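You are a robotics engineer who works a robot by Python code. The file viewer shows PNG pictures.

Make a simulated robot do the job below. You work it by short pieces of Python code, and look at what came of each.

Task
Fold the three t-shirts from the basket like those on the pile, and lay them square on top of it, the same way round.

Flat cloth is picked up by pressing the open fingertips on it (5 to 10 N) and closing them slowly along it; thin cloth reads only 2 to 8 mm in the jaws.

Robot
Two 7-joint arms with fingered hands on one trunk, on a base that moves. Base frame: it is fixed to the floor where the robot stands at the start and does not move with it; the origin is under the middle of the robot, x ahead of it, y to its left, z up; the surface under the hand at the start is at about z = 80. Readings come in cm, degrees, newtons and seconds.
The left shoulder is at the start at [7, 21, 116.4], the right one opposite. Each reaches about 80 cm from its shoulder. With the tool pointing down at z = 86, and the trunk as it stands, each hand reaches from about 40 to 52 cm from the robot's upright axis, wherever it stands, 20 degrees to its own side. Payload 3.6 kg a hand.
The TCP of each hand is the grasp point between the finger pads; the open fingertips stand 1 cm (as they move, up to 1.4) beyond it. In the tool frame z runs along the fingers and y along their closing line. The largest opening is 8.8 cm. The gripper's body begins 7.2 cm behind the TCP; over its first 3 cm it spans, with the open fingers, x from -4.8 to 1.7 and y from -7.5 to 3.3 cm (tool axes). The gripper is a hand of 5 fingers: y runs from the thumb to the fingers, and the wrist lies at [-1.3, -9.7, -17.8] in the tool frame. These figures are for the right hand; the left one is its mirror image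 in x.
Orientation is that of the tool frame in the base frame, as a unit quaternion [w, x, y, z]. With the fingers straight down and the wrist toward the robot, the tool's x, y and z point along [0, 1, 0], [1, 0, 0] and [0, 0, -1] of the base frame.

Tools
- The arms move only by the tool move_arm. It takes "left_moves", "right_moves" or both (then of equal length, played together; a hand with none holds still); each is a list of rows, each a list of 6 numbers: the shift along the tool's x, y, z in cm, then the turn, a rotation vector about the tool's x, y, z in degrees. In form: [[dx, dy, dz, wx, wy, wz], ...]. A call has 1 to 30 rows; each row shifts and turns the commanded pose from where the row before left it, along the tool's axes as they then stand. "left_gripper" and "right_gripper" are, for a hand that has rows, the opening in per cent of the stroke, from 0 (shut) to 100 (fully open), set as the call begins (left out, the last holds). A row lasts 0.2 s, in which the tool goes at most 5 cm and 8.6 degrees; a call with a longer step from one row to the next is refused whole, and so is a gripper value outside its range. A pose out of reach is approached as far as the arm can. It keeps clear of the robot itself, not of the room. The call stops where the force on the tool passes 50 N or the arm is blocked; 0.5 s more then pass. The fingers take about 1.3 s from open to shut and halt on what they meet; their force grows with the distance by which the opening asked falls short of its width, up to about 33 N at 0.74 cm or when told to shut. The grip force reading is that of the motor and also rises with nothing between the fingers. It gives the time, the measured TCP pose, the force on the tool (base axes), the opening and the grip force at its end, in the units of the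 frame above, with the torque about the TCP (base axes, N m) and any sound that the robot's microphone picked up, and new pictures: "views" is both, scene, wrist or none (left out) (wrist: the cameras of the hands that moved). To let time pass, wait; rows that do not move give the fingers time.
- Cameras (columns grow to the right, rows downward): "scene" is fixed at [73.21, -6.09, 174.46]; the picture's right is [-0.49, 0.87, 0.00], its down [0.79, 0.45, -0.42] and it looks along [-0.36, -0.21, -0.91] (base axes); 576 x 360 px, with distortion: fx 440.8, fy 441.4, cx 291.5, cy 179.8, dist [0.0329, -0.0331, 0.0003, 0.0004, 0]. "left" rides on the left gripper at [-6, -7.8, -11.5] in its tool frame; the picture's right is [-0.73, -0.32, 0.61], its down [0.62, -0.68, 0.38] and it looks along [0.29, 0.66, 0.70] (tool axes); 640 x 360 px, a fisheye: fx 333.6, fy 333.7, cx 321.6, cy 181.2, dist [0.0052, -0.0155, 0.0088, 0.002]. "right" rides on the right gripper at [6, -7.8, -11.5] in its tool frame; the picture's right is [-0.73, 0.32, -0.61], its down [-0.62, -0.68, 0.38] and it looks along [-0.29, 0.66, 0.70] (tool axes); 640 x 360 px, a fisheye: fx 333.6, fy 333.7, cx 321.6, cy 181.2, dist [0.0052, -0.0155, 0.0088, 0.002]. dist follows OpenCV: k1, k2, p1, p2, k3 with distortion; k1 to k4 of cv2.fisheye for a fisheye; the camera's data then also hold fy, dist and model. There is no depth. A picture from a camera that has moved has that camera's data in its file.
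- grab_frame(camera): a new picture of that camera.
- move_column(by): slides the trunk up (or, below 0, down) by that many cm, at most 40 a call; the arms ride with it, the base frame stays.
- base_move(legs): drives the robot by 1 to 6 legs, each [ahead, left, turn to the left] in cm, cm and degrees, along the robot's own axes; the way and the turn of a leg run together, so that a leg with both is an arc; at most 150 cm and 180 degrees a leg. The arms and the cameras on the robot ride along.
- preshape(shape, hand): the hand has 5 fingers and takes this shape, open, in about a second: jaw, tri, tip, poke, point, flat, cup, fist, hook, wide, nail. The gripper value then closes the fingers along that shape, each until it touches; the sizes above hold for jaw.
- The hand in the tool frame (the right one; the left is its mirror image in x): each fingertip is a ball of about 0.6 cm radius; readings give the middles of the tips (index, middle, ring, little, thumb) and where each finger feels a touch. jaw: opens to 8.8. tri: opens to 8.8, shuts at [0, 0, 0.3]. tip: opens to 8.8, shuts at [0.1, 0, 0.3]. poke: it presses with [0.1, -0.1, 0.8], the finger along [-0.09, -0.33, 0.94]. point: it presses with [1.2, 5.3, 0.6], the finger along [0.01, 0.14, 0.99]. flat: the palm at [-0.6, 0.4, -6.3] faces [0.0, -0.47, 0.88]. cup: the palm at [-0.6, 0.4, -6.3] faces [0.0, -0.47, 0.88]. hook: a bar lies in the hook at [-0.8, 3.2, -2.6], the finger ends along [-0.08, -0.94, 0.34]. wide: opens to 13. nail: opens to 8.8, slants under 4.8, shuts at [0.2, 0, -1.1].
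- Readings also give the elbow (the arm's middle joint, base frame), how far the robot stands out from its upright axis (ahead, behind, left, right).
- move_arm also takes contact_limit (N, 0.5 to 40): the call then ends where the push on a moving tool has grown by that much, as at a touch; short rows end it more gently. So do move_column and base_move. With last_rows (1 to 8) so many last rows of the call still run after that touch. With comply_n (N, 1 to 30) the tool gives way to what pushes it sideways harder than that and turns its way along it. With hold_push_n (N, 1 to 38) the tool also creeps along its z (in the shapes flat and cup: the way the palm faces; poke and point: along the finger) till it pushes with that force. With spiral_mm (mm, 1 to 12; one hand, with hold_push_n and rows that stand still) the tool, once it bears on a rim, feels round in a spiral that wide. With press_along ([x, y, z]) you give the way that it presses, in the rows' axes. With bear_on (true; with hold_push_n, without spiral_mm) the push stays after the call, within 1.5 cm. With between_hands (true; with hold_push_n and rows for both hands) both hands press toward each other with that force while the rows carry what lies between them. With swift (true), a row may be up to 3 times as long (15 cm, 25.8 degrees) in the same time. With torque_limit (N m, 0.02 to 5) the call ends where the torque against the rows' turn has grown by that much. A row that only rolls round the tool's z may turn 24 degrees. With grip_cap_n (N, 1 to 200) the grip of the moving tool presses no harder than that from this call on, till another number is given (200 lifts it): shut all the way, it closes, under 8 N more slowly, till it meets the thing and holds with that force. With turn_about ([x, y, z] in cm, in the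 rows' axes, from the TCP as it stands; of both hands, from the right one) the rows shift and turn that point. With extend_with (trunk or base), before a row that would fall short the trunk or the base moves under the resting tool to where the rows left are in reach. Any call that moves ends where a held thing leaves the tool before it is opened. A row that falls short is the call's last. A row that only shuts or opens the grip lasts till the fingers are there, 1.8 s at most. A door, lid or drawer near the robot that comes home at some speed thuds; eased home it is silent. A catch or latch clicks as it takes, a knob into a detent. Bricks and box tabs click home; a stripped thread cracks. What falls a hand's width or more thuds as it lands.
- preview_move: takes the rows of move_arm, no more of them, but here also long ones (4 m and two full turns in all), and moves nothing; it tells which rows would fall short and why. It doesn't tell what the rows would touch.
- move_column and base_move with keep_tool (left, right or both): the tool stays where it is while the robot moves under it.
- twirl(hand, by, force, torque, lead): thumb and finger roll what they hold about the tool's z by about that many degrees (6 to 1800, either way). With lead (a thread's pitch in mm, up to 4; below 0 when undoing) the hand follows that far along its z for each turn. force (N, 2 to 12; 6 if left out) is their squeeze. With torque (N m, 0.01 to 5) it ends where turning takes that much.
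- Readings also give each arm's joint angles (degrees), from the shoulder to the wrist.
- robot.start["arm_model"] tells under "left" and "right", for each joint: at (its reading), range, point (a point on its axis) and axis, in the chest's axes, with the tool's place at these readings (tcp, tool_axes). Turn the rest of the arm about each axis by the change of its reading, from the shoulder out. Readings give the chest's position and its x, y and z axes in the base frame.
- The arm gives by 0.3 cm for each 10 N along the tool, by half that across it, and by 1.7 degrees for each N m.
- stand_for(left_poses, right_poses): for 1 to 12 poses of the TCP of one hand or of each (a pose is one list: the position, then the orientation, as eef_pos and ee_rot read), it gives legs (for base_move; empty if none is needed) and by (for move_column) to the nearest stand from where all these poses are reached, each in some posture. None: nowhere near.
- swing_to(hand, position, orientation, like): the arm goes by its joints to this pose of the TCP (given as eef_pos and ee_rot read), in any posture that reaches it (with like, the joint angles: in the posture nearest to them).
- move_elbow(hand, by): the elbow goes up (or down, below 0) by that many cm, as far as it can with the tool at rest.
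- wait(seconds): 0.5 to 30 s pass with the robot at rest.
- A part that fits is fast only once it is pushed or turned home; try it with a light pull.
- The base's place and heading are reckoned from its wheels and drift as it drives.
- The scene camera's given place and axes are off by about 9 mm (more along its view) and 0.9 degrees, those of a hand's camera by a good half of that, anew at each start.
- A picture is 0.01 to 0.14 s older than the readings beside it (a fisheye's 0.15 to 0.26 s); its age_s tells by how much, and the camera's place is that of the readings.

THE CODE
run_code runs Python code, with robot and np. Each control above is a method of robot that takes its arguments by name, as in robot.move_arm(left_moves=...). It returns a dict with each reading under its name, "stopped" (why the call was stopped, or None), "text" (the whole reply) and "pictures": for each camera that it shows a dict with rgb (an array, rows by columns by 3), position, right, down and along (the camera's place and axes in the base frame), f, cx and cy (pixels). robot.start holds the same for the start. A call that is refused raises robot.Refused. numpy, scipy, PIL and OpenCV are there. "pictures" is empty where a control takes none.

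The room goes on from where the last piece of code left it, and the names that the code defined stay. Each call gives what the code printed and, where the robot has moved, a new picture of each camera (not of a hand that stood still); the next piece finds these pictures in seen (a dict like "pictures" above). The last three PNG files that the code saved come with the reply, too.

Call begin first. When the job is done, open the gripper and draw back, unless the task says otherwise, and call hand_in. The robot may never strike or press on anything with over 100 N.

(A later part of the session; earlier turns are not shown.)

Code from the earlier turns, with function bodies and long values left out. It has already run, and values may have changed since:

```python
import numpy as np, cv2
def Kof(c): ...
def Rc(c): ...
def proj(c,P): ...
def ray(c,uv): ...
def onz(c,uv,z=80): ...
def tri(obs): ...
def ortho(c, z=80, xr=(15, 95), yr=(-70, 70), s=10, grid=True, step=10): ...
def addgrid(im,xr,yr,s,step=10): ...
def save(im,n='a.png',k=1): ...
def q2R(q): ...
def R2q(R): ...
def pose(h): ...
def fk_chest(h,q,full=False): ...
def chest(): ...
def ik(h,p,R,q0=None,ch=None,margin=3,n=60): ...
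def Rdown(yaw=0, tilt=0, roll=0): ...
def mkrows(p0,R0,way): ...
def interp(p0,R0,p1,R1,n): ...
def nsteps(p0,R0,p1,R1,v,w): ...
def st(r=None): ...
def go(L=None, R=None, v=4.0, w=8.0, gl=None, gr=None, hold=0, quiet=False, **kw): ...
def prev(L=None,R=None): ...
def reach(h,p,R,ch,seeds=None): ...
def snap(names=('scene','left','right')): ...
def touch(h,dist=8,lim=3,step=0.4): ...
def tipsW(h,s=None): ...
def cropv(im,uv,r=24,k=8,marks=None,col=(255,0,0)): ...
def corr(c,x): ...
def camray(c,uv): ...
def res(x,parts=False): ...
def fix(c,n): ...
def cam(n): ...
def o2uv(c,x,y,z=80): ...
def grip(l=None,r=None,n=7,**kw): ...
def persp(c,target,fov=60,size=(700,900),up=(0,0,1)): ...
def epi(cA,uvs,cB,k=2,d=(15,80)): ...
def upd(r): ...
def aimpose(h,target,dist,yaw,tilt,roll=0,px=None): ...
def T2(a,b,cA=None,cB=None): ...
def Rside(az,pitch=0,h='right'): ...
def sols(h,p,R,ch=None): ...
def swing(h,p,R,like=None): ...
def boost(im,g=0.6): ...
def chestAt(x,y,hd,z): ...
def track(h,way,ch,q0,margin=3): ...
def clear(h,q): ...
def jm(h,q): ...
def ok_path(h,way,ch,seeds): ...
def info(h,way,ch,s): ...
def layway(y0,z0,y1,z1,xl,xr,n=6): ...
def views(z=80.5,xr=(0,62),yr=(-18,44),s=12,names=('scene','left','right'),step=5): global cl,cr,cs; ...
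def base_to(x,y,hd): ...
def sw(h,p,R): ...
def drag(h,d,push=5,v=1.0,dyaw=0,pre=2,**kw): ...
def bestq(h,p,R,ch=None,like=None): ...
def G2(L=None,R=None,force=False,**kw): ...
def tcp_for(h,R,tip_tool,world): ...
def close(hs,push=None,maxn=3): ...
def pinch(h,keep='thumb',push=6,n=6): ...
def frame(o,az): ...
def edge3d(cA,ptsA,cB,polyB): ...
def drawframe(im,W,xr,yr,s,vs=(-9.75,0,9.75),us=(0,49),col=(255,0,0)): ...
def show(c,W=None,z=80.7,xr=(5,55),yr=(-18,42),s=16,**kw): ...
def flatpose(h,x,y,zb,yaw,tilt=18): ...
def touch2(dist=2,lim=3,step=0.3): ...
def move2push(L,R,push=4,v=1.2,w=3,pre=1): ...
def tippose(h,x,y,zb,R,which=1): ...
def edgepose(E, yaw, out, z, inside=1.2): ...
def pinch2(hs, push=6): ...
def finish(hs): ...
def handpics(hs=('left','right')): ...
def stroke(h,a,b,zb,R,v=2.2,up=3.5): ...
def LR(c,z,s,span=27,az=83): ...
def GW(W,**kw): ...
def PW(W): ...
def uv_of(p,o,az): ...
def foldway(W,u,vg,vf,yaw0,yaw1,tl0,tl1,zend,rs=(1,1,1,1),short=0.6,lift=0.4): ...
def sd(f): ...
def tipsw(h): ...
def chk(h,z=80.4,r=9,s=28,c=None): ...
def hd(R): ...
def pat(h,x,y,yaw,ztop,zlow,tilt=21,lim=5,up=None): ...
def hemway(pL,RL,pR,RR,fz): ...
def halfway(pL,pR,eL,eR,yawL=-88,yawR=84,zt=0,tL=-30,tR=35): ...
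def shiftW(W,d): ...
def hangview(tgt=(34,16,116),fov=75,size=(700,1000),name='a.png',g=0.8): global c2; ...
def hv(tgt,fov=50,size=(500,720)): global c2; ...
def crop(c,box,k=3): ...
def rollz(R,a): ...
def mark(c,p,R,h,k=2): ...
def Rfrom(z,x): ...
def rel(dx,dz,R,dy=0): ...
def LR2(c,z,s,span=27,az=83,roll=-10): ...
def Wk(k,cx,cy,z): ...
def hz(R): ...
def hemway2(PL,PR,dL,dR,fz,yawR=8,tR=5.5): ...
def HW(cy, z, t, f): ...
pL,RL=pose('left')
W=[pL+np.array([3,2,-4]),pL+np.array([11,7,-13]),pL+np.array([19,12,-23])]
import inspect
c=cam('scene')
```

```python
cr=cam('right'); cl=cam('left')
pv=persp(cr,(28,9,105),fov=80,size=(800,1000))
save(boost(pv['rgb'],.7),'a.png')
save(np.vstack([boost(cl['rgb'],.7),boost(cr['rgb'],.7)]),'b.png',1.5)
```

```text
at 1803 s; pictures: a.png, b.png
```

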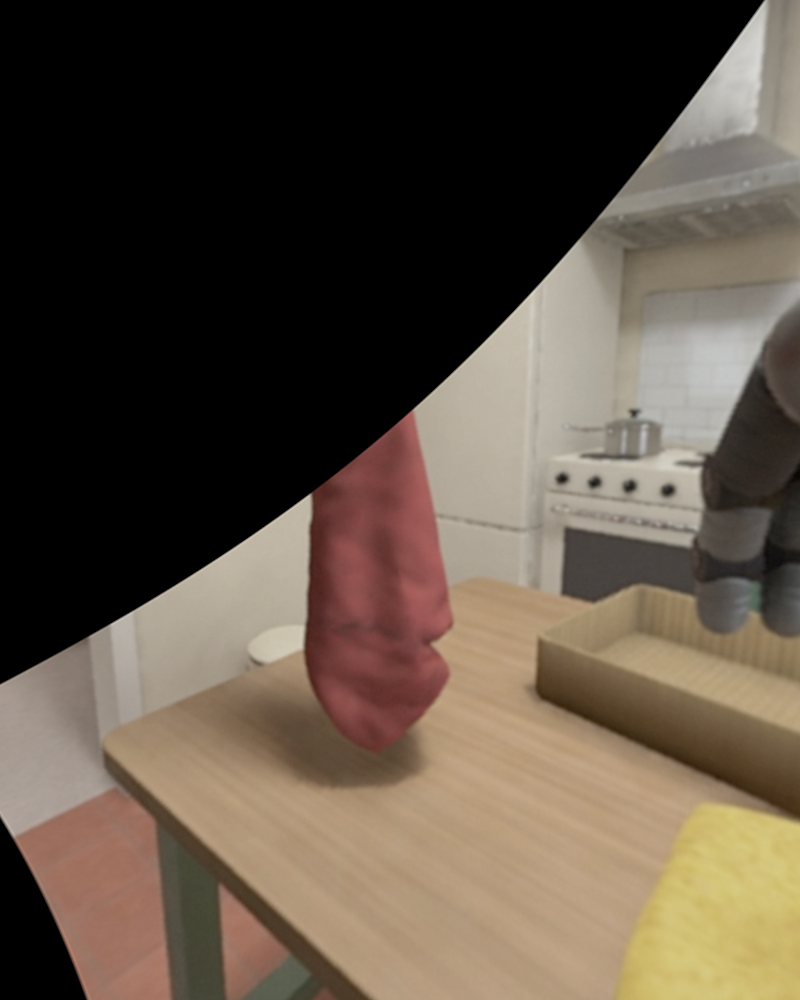

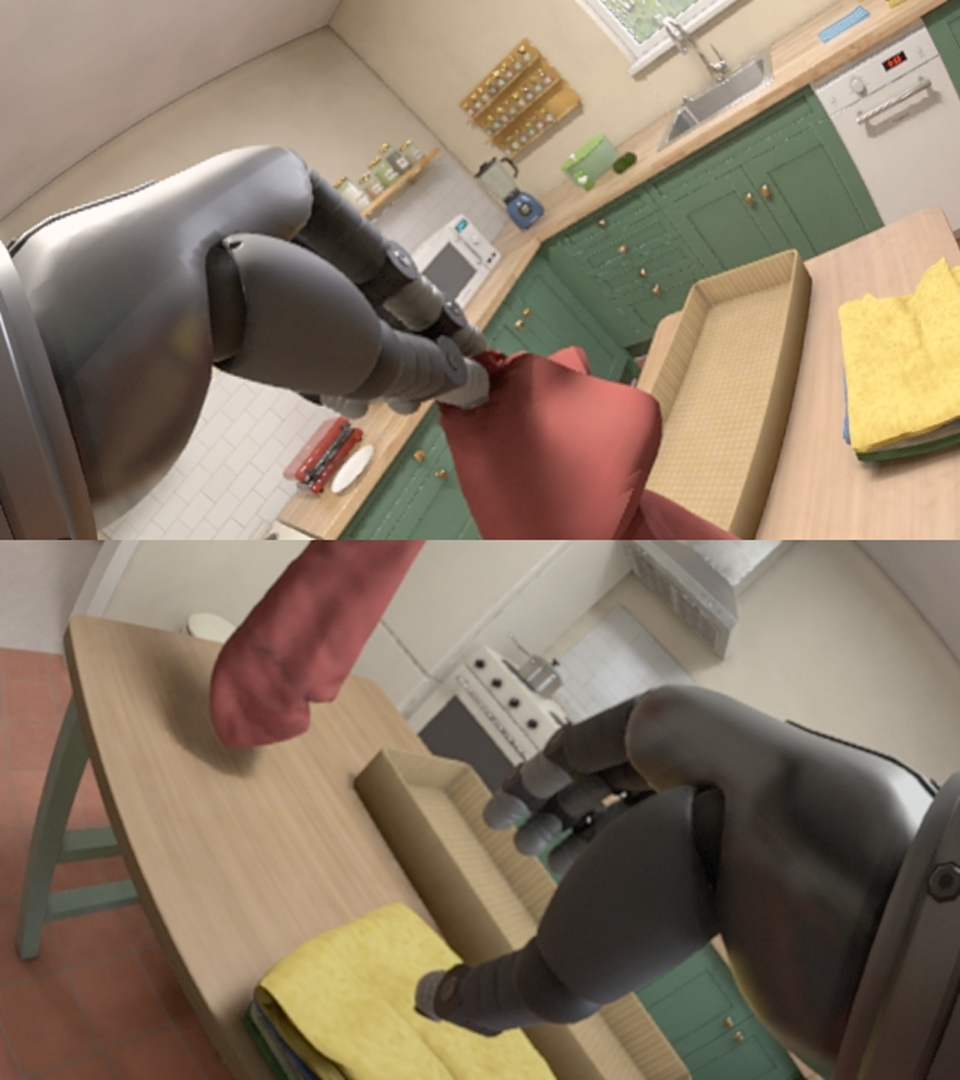

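```python
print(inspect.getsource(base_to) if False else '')
go(L=[((23,8,134.5),Rdown(-55,35))],v=3)
r=upd(robot.base_move(legs=[[15,5,0]],keep_tool='both')); st()
for p,R in [((24,10,128),Rdown(-55,35)),((28,20,118),Rdown(-55,35)),((33,30,108),Rdown(-55,35))]:
    print(prev(L=[(np.array(p,float),R)]).split('\n')[0])
c=cam('scene'); save(c['rgb'],'s.png',2)
```

```text
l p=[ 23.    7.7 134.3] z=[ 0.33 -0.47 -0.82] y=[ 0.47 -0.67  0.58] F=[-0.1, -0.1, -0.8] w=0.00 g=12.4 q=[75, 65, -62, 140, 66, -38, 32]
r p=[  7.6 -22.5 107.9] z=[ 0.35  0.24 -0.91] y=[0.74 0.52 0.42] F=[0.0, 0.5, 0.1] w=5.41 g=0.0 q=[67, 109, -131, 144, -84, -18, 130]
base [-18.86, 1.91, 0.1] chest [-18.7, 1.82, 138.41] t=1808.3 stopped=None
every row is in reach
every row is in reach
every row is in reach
at 1809 s; pictures: scene, left, s.png
```

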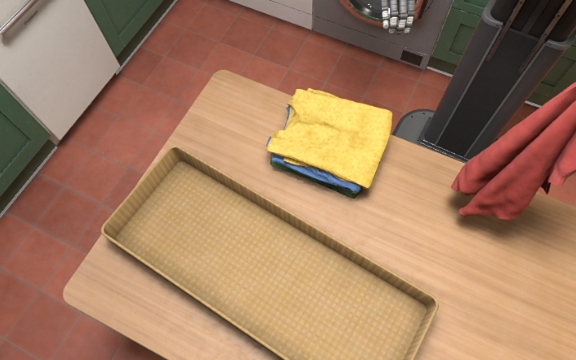

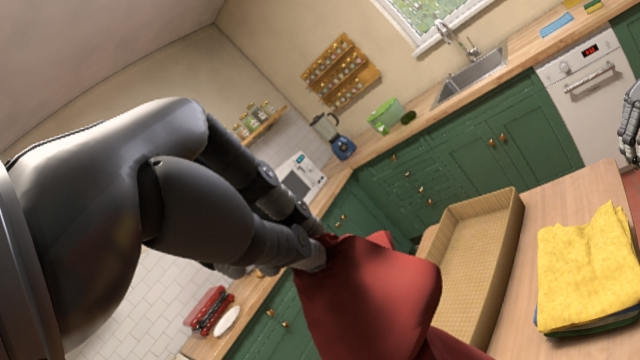

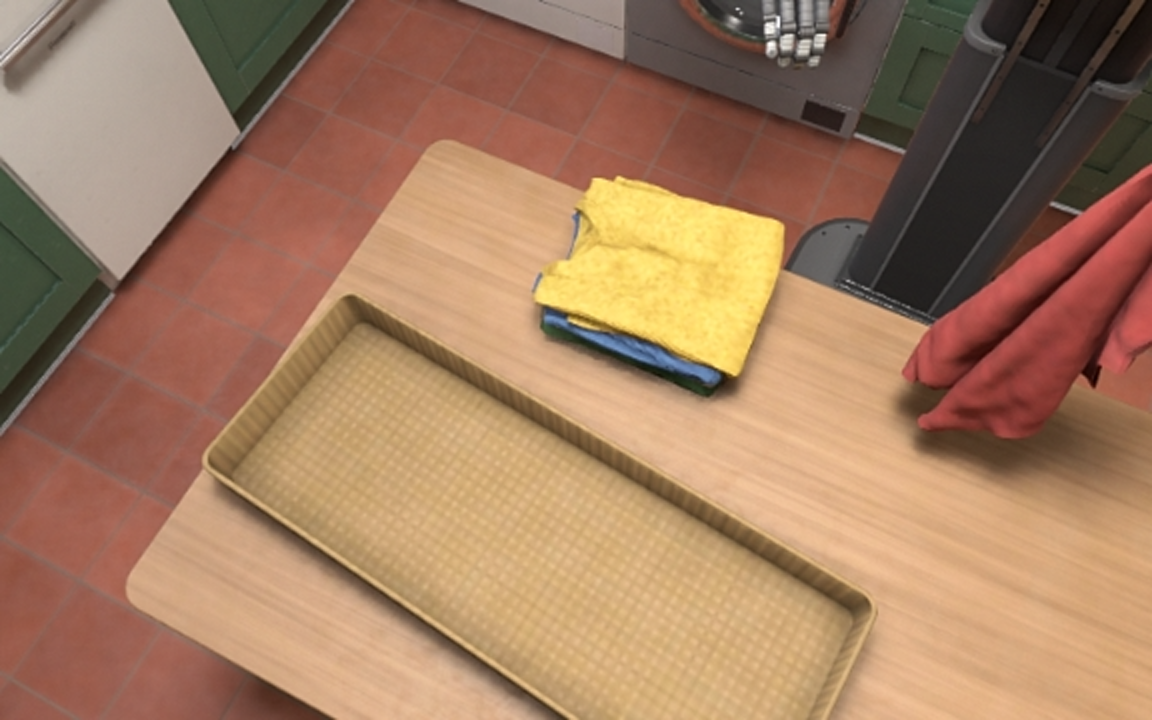

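```python
R0=Rdown(-55,35)
G2(L=[((23.5,9,131),R0),((25.5,15,126),R0),((28.5,23,119),R0)],v=2.5)
cr=cam('right'); pv=persp(cr,(26,8,90),fov=60,size=(900,800)); save(boost(pv['rgb'],.7),'a.png')
c=cam('scene'); save(c['rgb'][100:330,330:576],'s.png',4)
```

```text
at 1813 s; pictures: scene, left, a.png, s.png
```

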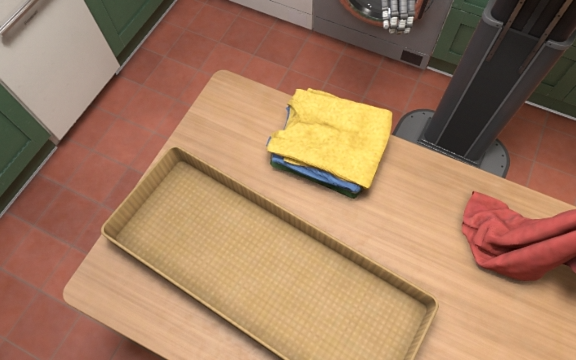

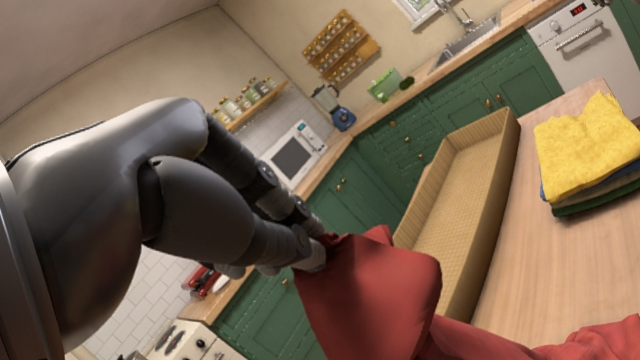

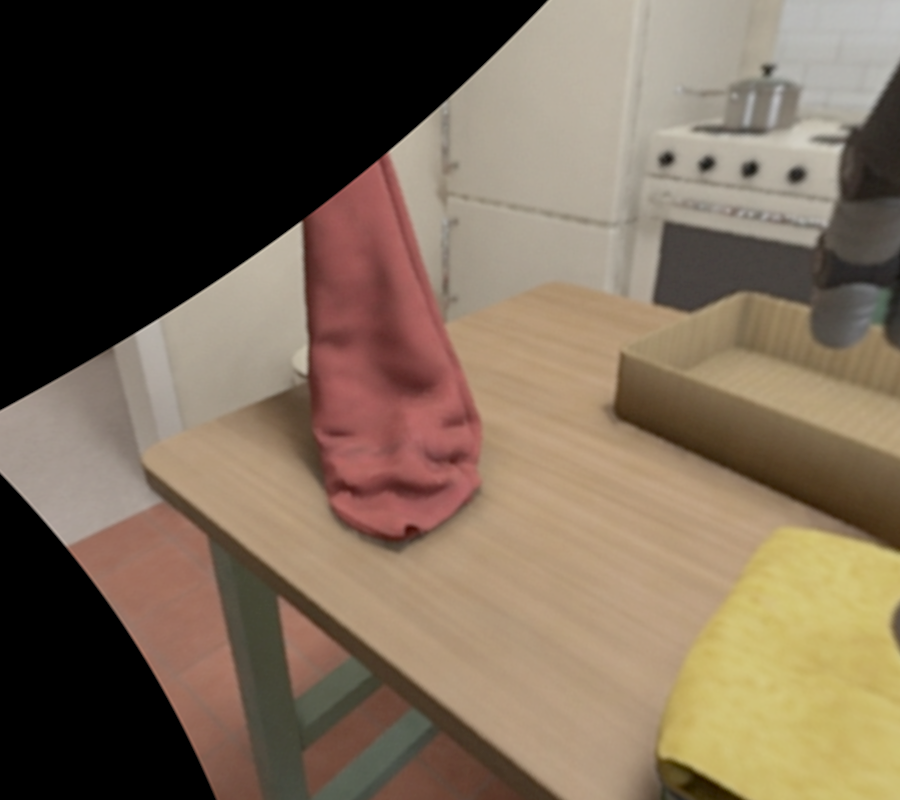

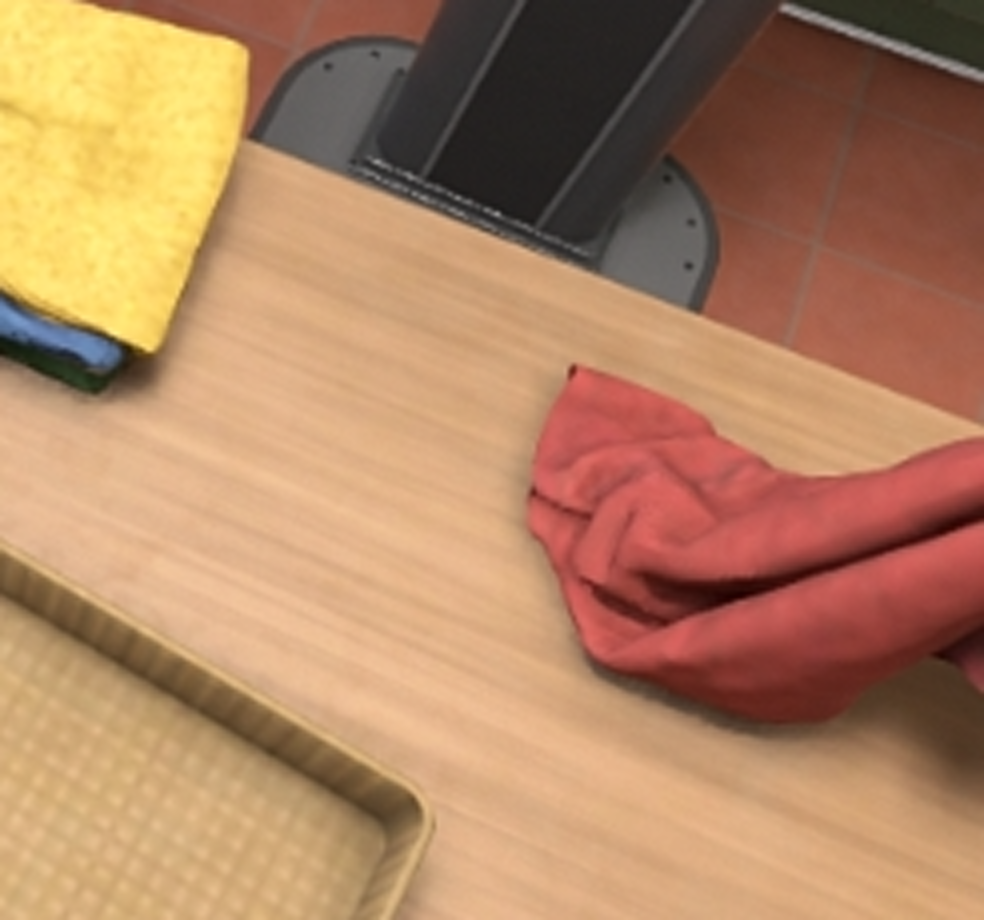

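```python
G2(L=[((32,29,114),R0),((36,35,109),R0)],v=2.5)
p,R=aimpose('right',(22,13,82),33,45,10)
print(p, prev(R=[(p,R)]).split('\n')[0])
c=cam('scene'); save(c['rgb'][100:330,330:576],'s.png',4)
```

```text
[18.35680733  1.6910461  98.4539237 ] right hand would fall short: row 1 (row 1: joint 4 at its end (1 is at the shoulder); short by 28.0 cm and 18.0 degrees; another posture of the arm reaches the last pose; with extend_with the robot looks for a place from which the rows are in reach)
at 1816 s; pictures: scene, left, s.png
```

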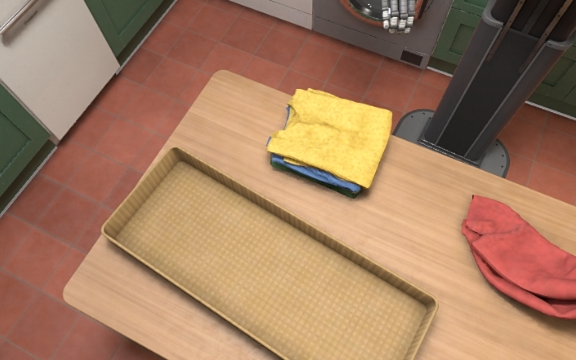

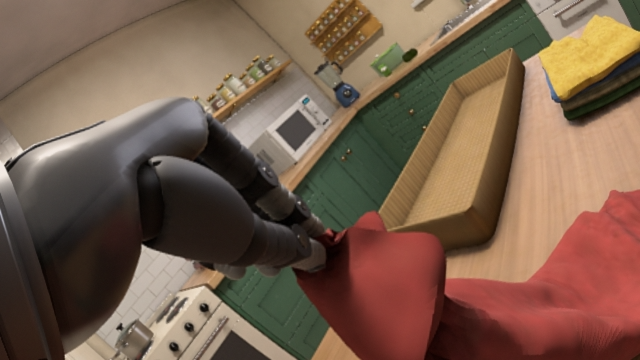

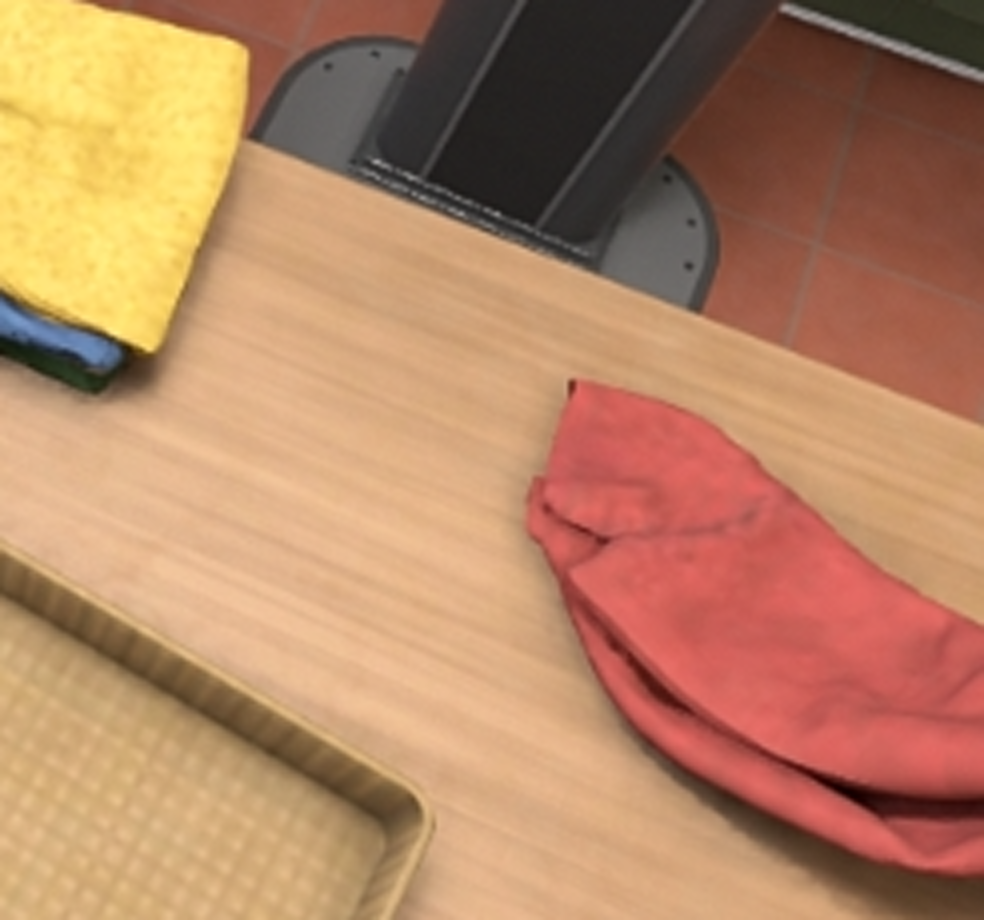

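```python
r=upd(robot.move_column(by=-9,keep_tool='left')); st()
p,R=aimpose('right',(23,16,82),33,45,10)
p=p+np.array([0,0,1.]); print(p)
sw('right',p,R); st()
cr=cam('right')
save(show(cr,None,81,xr=(5,50),yr=(-5,40),s=20),'a.png')
pv=persp(cr,(27,22,88),fov=70,size=(900,800)); save(boost(pv['rgb'],.7),'b.png')
```

```text
l p=[ 36.1  35.1 109. ] z=[ 0.33 -0.46 -0.82] y=[ 0.47 -0.67  0.57] F=[0.3, -0.1, -0.2] w=0.00 g=12.2 q=[37, 69, -40, 83, 143, -50, -79]
r p=[  7.6 -22.5  99. ] z=[ 0.35  0.24 -0.91] y=[0.74 0.52 0.42] F=[-0.2, 0.2, -0.8] w=5.41 g=0.0 q=[67, 110, -130, 144, -84, -18, 129]
base [-18.87, 1.91, 0.1] chest [-18.71, 2.13, 129.41] t=1818.2 stopped=None
[19.35680733  4.6910461  99.4539237 ]
l p=[ 36.1  35.1 108.9] z=[ 0.33 -0.47 -0.82] y=[ 0.47 -0.67  0.57] F=[-0.7, 0.1, -0.9] w=0.00 g=11.8 q=[37, 69, -40, 83, 143, -49, -79]
r p=[19.3  4.8 99.4] z=[ 0.12  0.12 -0.98] y=[0.7  0.7  0.18] F=[-0.9, -0.4, -0.3] w=5.40 g=0.1 q=[52, 36, -84, 131, 20, -66, 52]
base [-18.88, 1.91, 0.1] chest [-18.38, 2.18, 129.58] t=1820.8 stopped=None
at 1821 s; pictures: scene, right, a.png, b.png
```

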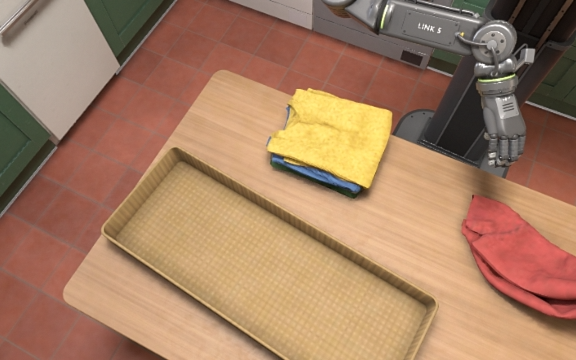

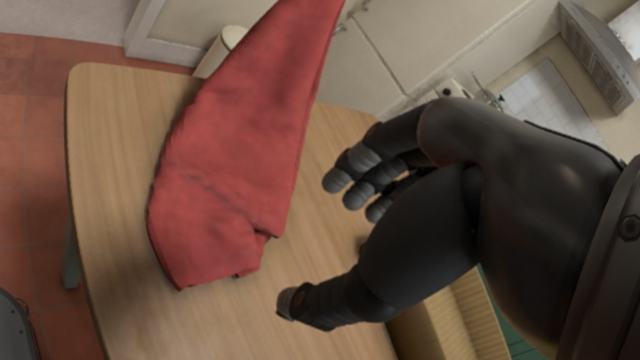

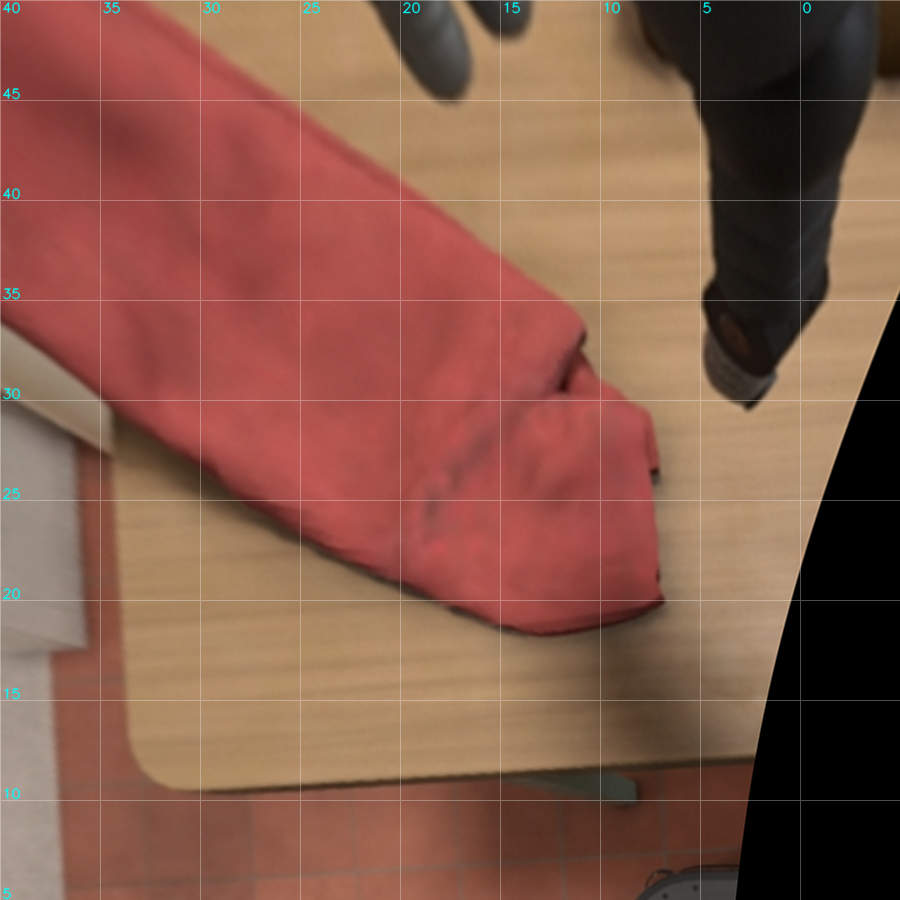

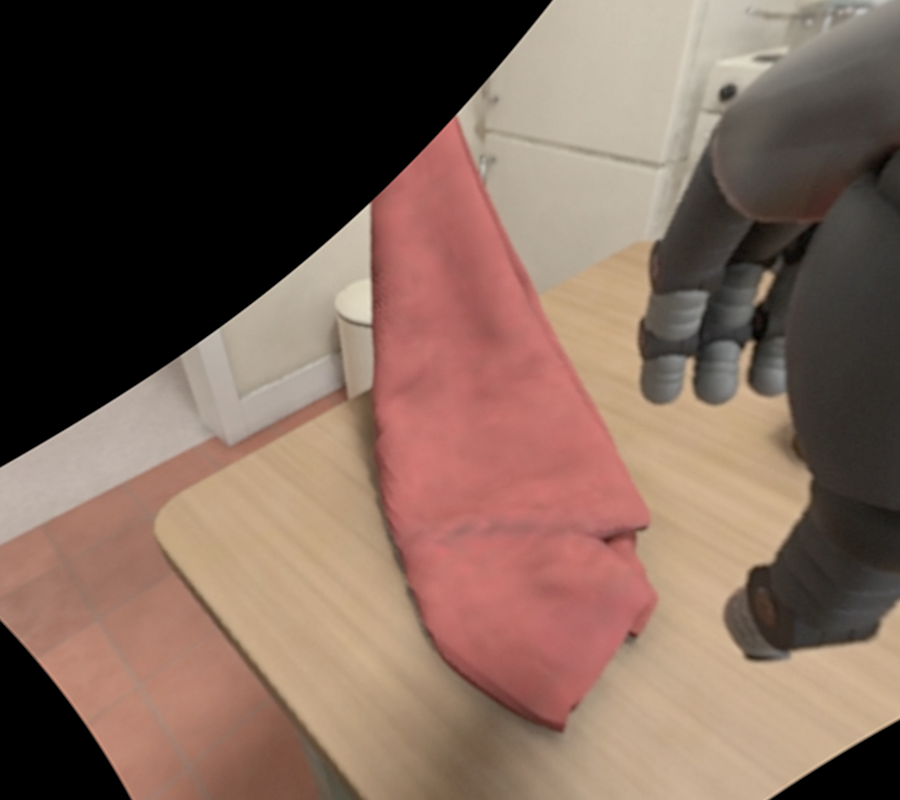

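```python
for yaw in (-10,0,10,20):
  for tl in (25,35):
    p,R=aimpose('right',(26,26,88),32,yaw,tl)
    print(yaw,tl,np.round(p,1),prev(R=[(p,R)]).split('\n')[0][:150])
```

```text
-10 25 [ 11.6  23.  100.6] right hand would fall short: row 1 (row 1: the arm would meet the robot's body; short by 10.5 cm and 30.0 degrees; no clear posture reaches the last p
-10 35 [ 9.6 23.4 98. ] right hand would fall short: row 1 (row 1: the arm would meet the robot's body; short by 7.4 cm and 21.0 degrees; no clear posture reaches the last po
0 25 [ 12.3  20.6 100.6] right hand would fall short: row 1 (row 1: the arm would meet the robot's body; short by 6.1 cm and 17.0 degrees; no clear posture reaches the last po
0 35 [10.4 20.6 98. ] right hand would fall short: row 1 (row 1: the arm would meet the robot's body; short by 3.0 cm and 9.0 degrees; no clear posture reaches the last pos
10 25 [ 13.5  18.3 100.6] right hand would fall short: row 1 (row 1: the arm would meet the robot's body; short by 1.9 cm and 5.0 degrees; the last pose is in reach with the tr
10 35 [11.5 17.9 98. ] every row is in reach
20 25 [ 15.   16.2 100.6] every row is in reach
20 35 [13.2 15.5 98. ] every row is in reach
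at 1821 s; pictures: scene
```

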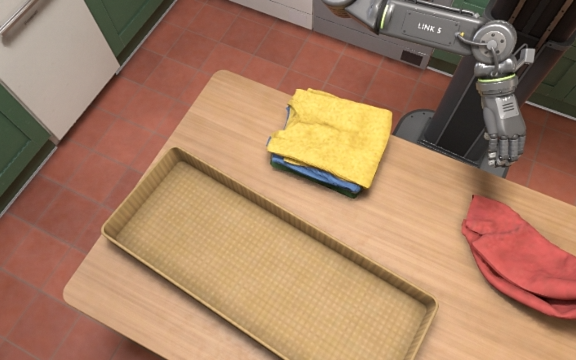

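```python
r=upd(robot.base_move(legs=[[-3,18,0]],keep_tool='left')); st()
p,R=aimpose('right',(27,27,88),30,-20,33)
print(p,prev(R=[(p,R)]).split('\n')[0][:200])
```

```text
l p=[ 36.4  35.2 108.9] z=[ 0.33 -0.46 -0.82] y=[ 0.47 -0.67  0.57] F=[-0.1, 0.1, 1.0] w=0.00 g=11.9 q=[52, 56, -58, 97, 114, -27, -48]
r p=[16.4 22.8 99.5] z=[ 0.12  0.12 -0.98] y=[0.7  0.7  0.18] F=[-0.1, -1.1, -0.8] w=5.40 g=0.1 q=[52, 35, -84, 131, 20, -66, 52]
base [-22.11, 19.77, 0.1] chest [-21.46, 20.05, 129.46] t=1825.2 stopped=None
[12.40903484 26.50264925 97.55467235] right hand would fall short: row 1 (row 1: the arm would meet the robot's body; short by 0.6 cm and 8.0 degrees; no clear posture reaches the last pose from here; it does with the base 0.0 cm ahead an
at 1825 s; pictures: scene, right
```

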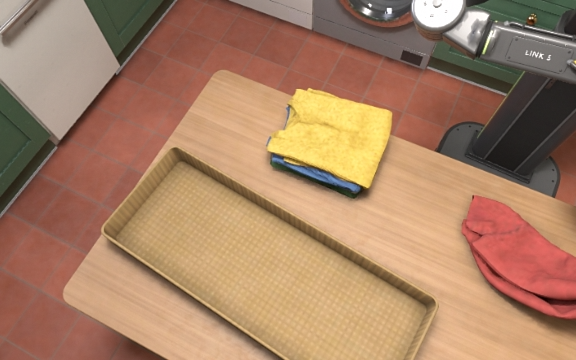

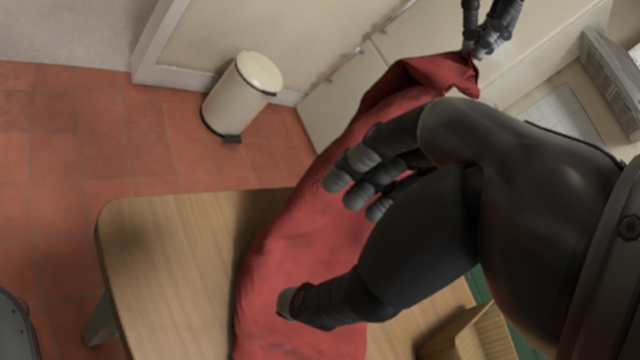

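```python
p,R=aimpose('right',(27,28,88),30,-8,36)
G2(R=(p,R)); st()
cr=cam('right')
pv=persp(cr,(28,26,90),fov=75,size=(1000,900)); save(boost(pv['rgb'],.7),'b.png')
```

```text
l p=[ 36.4  35.2 108.9] z=[ 0.33 -0.46 -0.82] y=[ 0.47 -0.67  0.57] F=[-1.3, 0.0, -1.3] w=0.00 g=11.9 q=[52, 56, -59, 97, 114, -27, -48]
r p=[12.4 24.4 96.7] z=[ 0.58 -0.08 -0.81] y=[ 0.8  -0.11  0.59] F=[0.2, -0.5, -0.4] w=5.40 g=0.0 q=[-16, 0, -61, 115, -79, -72, 65]
base [-22.11, 19.76, 0.1] chest [-21.65, 20.18, 129.45] t=1828.1 stopped=None
at 1828 s; pictures: scene, right, b.png
```

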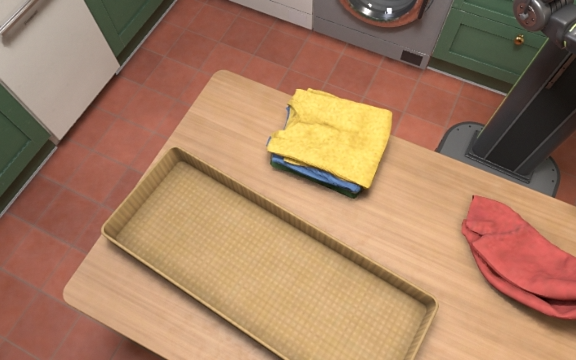

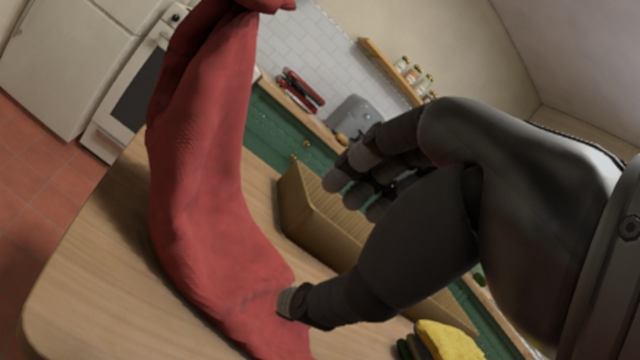

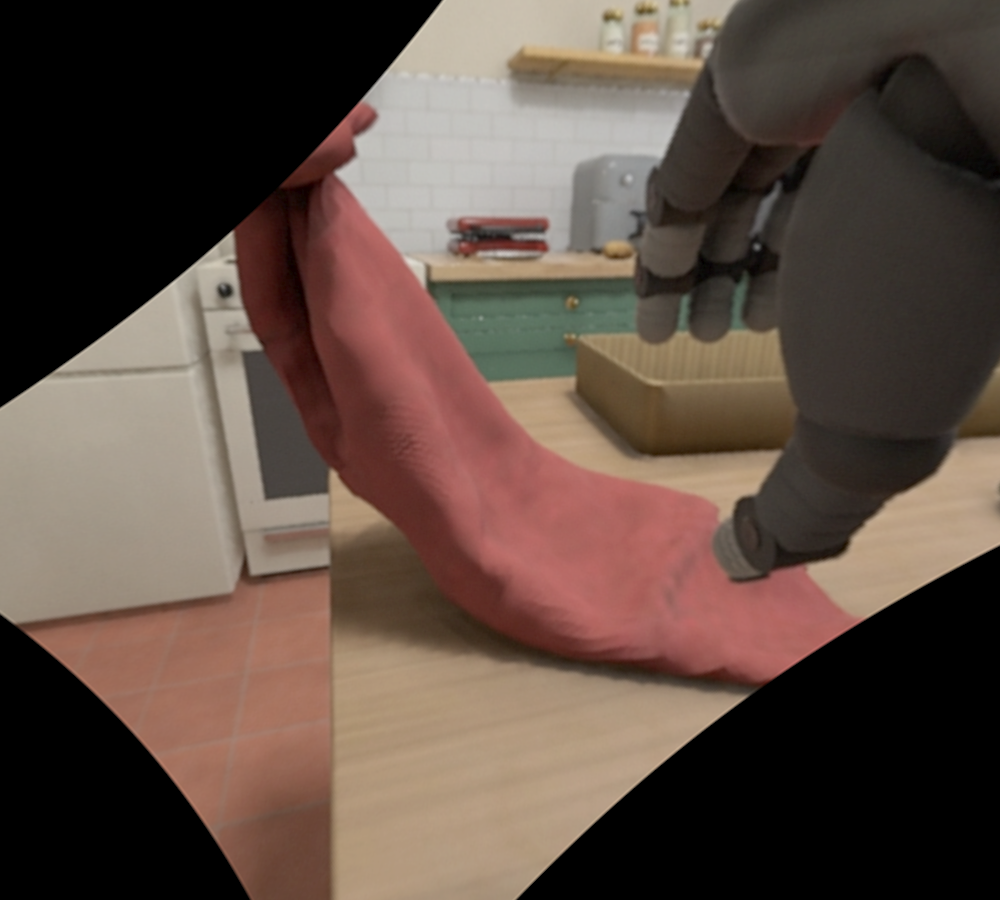

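```python
G2(R=((8,5,104),Rdown(20,25)))
r=upd(robot.move_column(by=9,keep_tool='left'))
G2(L=[((31,26,118),R0),((27,16,128),R0),((26,13,135),R0)],v=3); st()
r=upd(robot.base_move(legs=[[-3,-17,0]],keep_tool='left')); st()
print(prev(L=[(np.array([25,9,135.]),Rdown(5,35))]).split('\n')[0])
cr=cam('right')
pv=persp(cr,(26,10,100),fov=75,size=(1000,900)); save(boost(pv['rgb'],.7),'b.png')
```

```text
Traceback (most recent call last):
  File "code351", line 1, in <module>
    G2(R=((8,5,104),Rdown(20,25)))
    ~~^^^^^^^^^^^^^^^^^^^^^^^^^^^^
  File "code50", line 25, in G2
    if not tx.startswith('every') and not force: raise RuntimeError('\n'.join(l for l in tx.split('\n') if 'fingertips' not in l))
                                                 ^^^^^^^^^^^^^^^^^^^^^^^^^^^^^^^^^^^^^^^^^^^^^^^^^^^^^^^^^^^^^^^^^^^^^^^^^^^^^^^^^
RuntimeError: right hand would fall short: row 1 (row 1: the arm would meet the robot's body; short by 12.4 cm and 18.0 degrees; the last pose is in reach with the trunk moved by 10.0 cm; with extend_with the robot looks for a place from which the rows are in reach)
at 1828 s; pictures: scene
```

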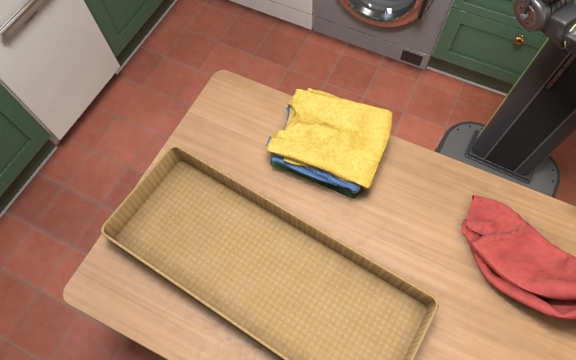

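```python
r=upd(robot.move_column(by=9,keep_tool='left'))
r=upd(robot.base_move(legs=[[-3,-12,0]],keep_tool='left')); st()
sw('right',(12,-12,108),Rdown(30,25))
G2(L=[((31,26,118),R0),((27,16,128),R0),((26,13,135),R0)],v=3); st()
for y in (-25,-10,5):
    print(prev(L=[(np.array([25,10,135.]),Rdown(y,35))]).split('\n')[0])
cr=cam('right')
pv=persp(cr,(26,10,100),fov=75,size=(1000,900)); save(boost(pv['rgb'],.7),'b.png')
```

```text
l p=[ 36.3  35.2 109.1] z=[ 0.33 -0.47 -0.82] y=[ 0.47 -0.67  0.57] F=[-0.1, -0.1, -0.6] w=0.00 g=11.9 q=[40, 48, -42, 66, 132, -49, -84]
r p=[  9.3  12.5 105.8] z=[ 0.58 -0.08 -0.81] y=[ 0.8  -0.11  0.59] F=[0.2, 0.3, -0.2] w=5.40 g=0.0 q=[-16, 0, -60, 116, -80, -71, 64]
base [-25.02, 8.2, 0.1] chest [-24.45, 8.29, 138.42] t=1833.4 stopped=None
l p=[ 25.8  13.1 135. ] z=[ 0.33 -0.47 -0.82] y=[ 0.47 -0.67  0.58] F=[-0.4, 0.1, 0.0] w=0.00 g=11.7 q=[74, 54, -60, 121, 76, -39, 15]
r p=[ 12.  -12.1 108. ] z=[ 0.36  0.21 -0.91] y=[0.78 0.46 0.42] F=[-0.4, 0.5, -0.2] w=5.40 g=0.0 q=[19, 86, -66, 141, -28, -31, 90]
base [-25.01, 8.2, 0.1] chest [-24.42, 7.83, 138.24] t=1840.3 stopped=None
every row is in reach
every row is in reach
every row is in reach
at 1841 s; pictures: scene, right, left, b.png
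```

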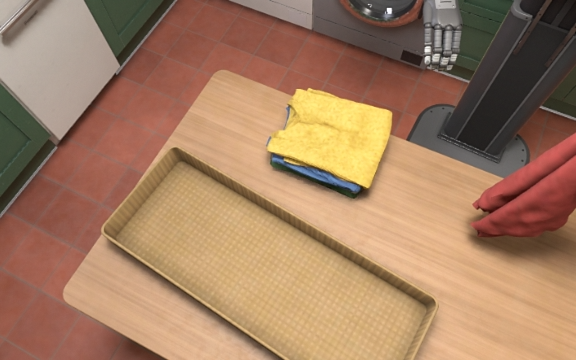

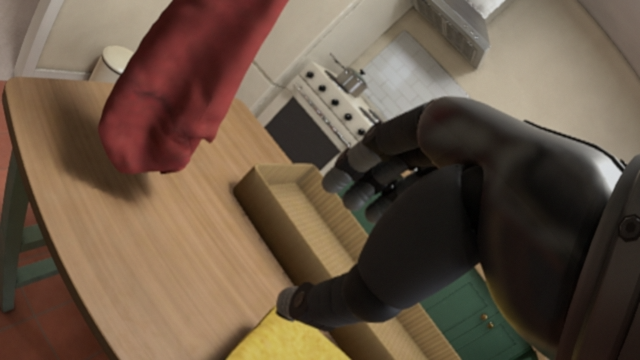

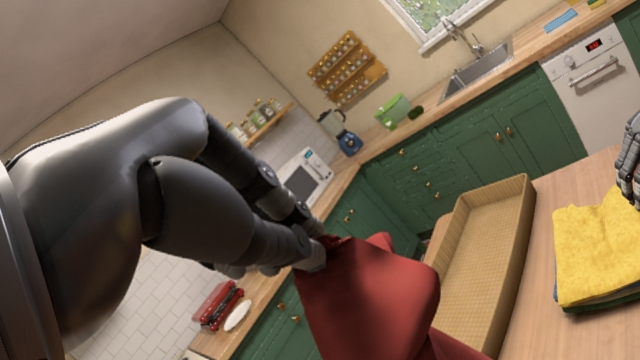

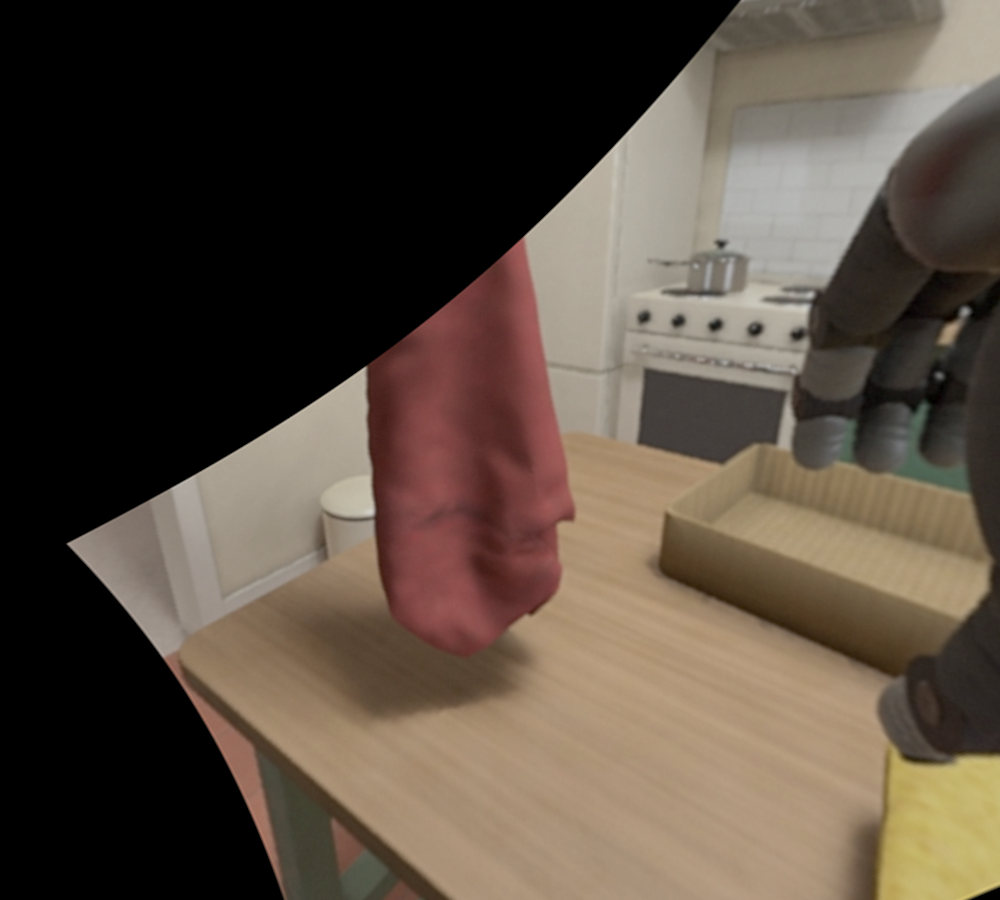

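```python
path=[(np.array([25.5,12,135.]),Rdown(-35,35)),(np.array([25,11,135.]),Rdown(-10,35)),(np.array([25,10,135.]),Rdown(15,35))]
print(prev(L=path).split('\n')[0])
G2(L=path,w=5); st()
upd(robot.wait(seconds=1.5))
cr=cam('right')
pv=persp(cr,(26,10,100),fov=75,size=(1000,900)); save(boost(pv['rgb'],.7),'b.png')
```

```text
every row is in reach
l p=[ 24.9   9.8 135. ] z=[ 0.55  0.15 -0.82] y=[0.79 0.21 0.57] F=[0.8, 0.2, -1.0] w=0.00 g=11.8 q=[145, 3, -126, 123, 64, -81, 134]
r p=[ 12.  -12.1 108.1] z=[ 0.36  0.21 -0.91] y=[0.78 0.46 0.42] F=[-0.7, -0.2, -0.6] w=5.40 g=0.1 q=[19, 85, -67, 141, -28, -31, 90]
base [-25.01, 8.2, 0.1] chest [-24.32, 7.81, 138.52] t=1845.0 stopped=None
at 1847 s; pictures: scene, left, b.png
```

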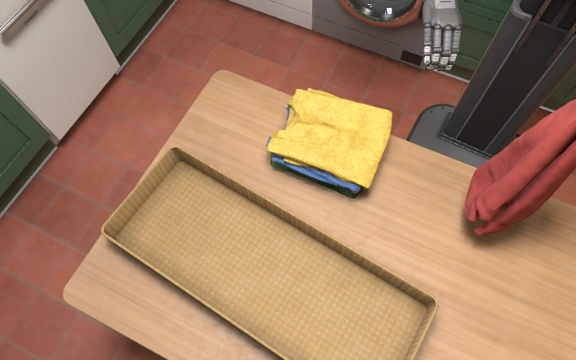

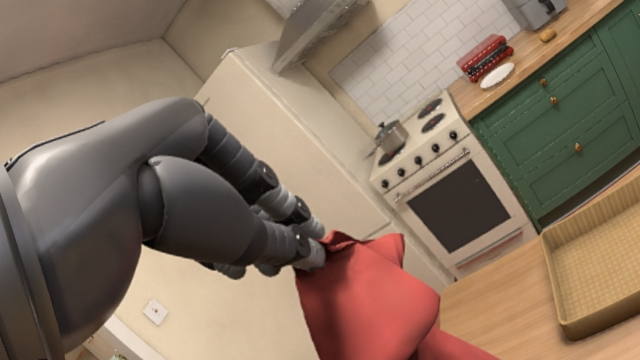

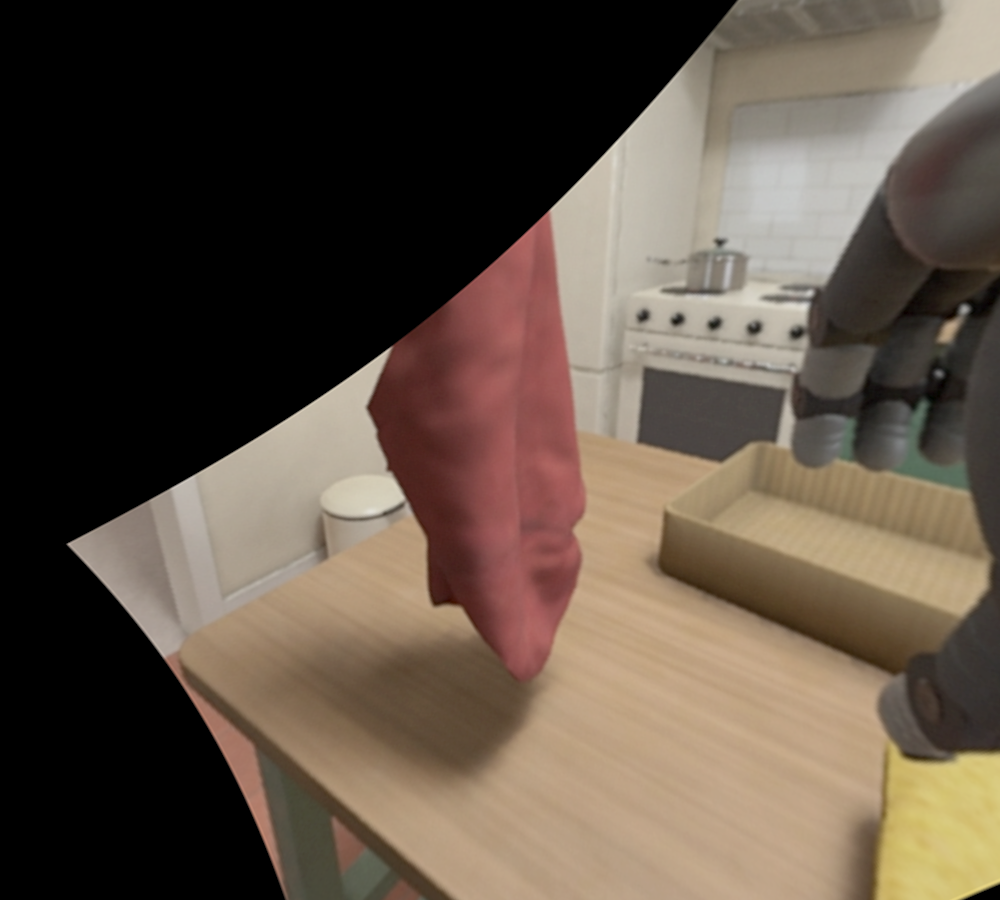

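```python
for yaw,tl in ((15,55),(25,55),(10,45),(25,45)):
    p,R=aimpose('right',(23,12,102),36,yaw,tl)
    print(yaw,tl,np.round(p,1),prev(R=[(p,R)]).split('\n')[0][:150])
```

```text
15 55 [  3.1   1.1 106.5] every row is in reach
25 55 [  5.3  -2.2 106.5] every row is in reach
10 45 [  3.3   3.1 110.3] right hand would fall short: row 1 (row 1: joint 4 at its end (1 is at the shoulder); short by 15.2 cm and 24.0 degrees; another posture of the arm re
25 45 [  6.3  -1.7 110.3] right hand would fall short: row 1 (row 1: joint 4 at its end (1 is at the shoulder); short by 8.2 cm and 14.0 degrees; the last pose is in reach with
at 1848 s; pictures: scene
```

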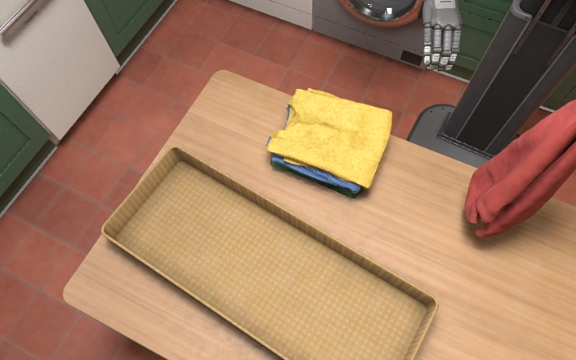

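```python
p,R=aimpose('right',(23,12,102),36,15,55)
G2(R=(p,R)); st()
cr=cam('right')
pv=persp(cr,(24,12,103),fov=70,size=(800,1000)); save(boost(pv['rgb'],.7),'b.png')
```

```text
l p=[ 24.9   9.8 135. ] z=[ 0.55  0.15 -0.82] y=[0.79 0.21 0.57] F=[-0.6, 0.7, -0.8] w=0.00 g=11.9 q=[145, 3, -126, 122, 64, -81, 133]
r p=[  3.1   1.1 106.5] z=[ 0.79  0.21 -0.57] y=[0.56 0.14 0.82] F=[-0.3, -0.5, -0.1] w=5.40 g=0.1 q=[-6, 47, -80, 130, -94, -69, 98]
base [-25.01, 8.2, 0.1] chest [-24.53, 7.83, 138.21] t=1849.1 stopped=None
at 1849 s; pictures: scene, right, b.png
```

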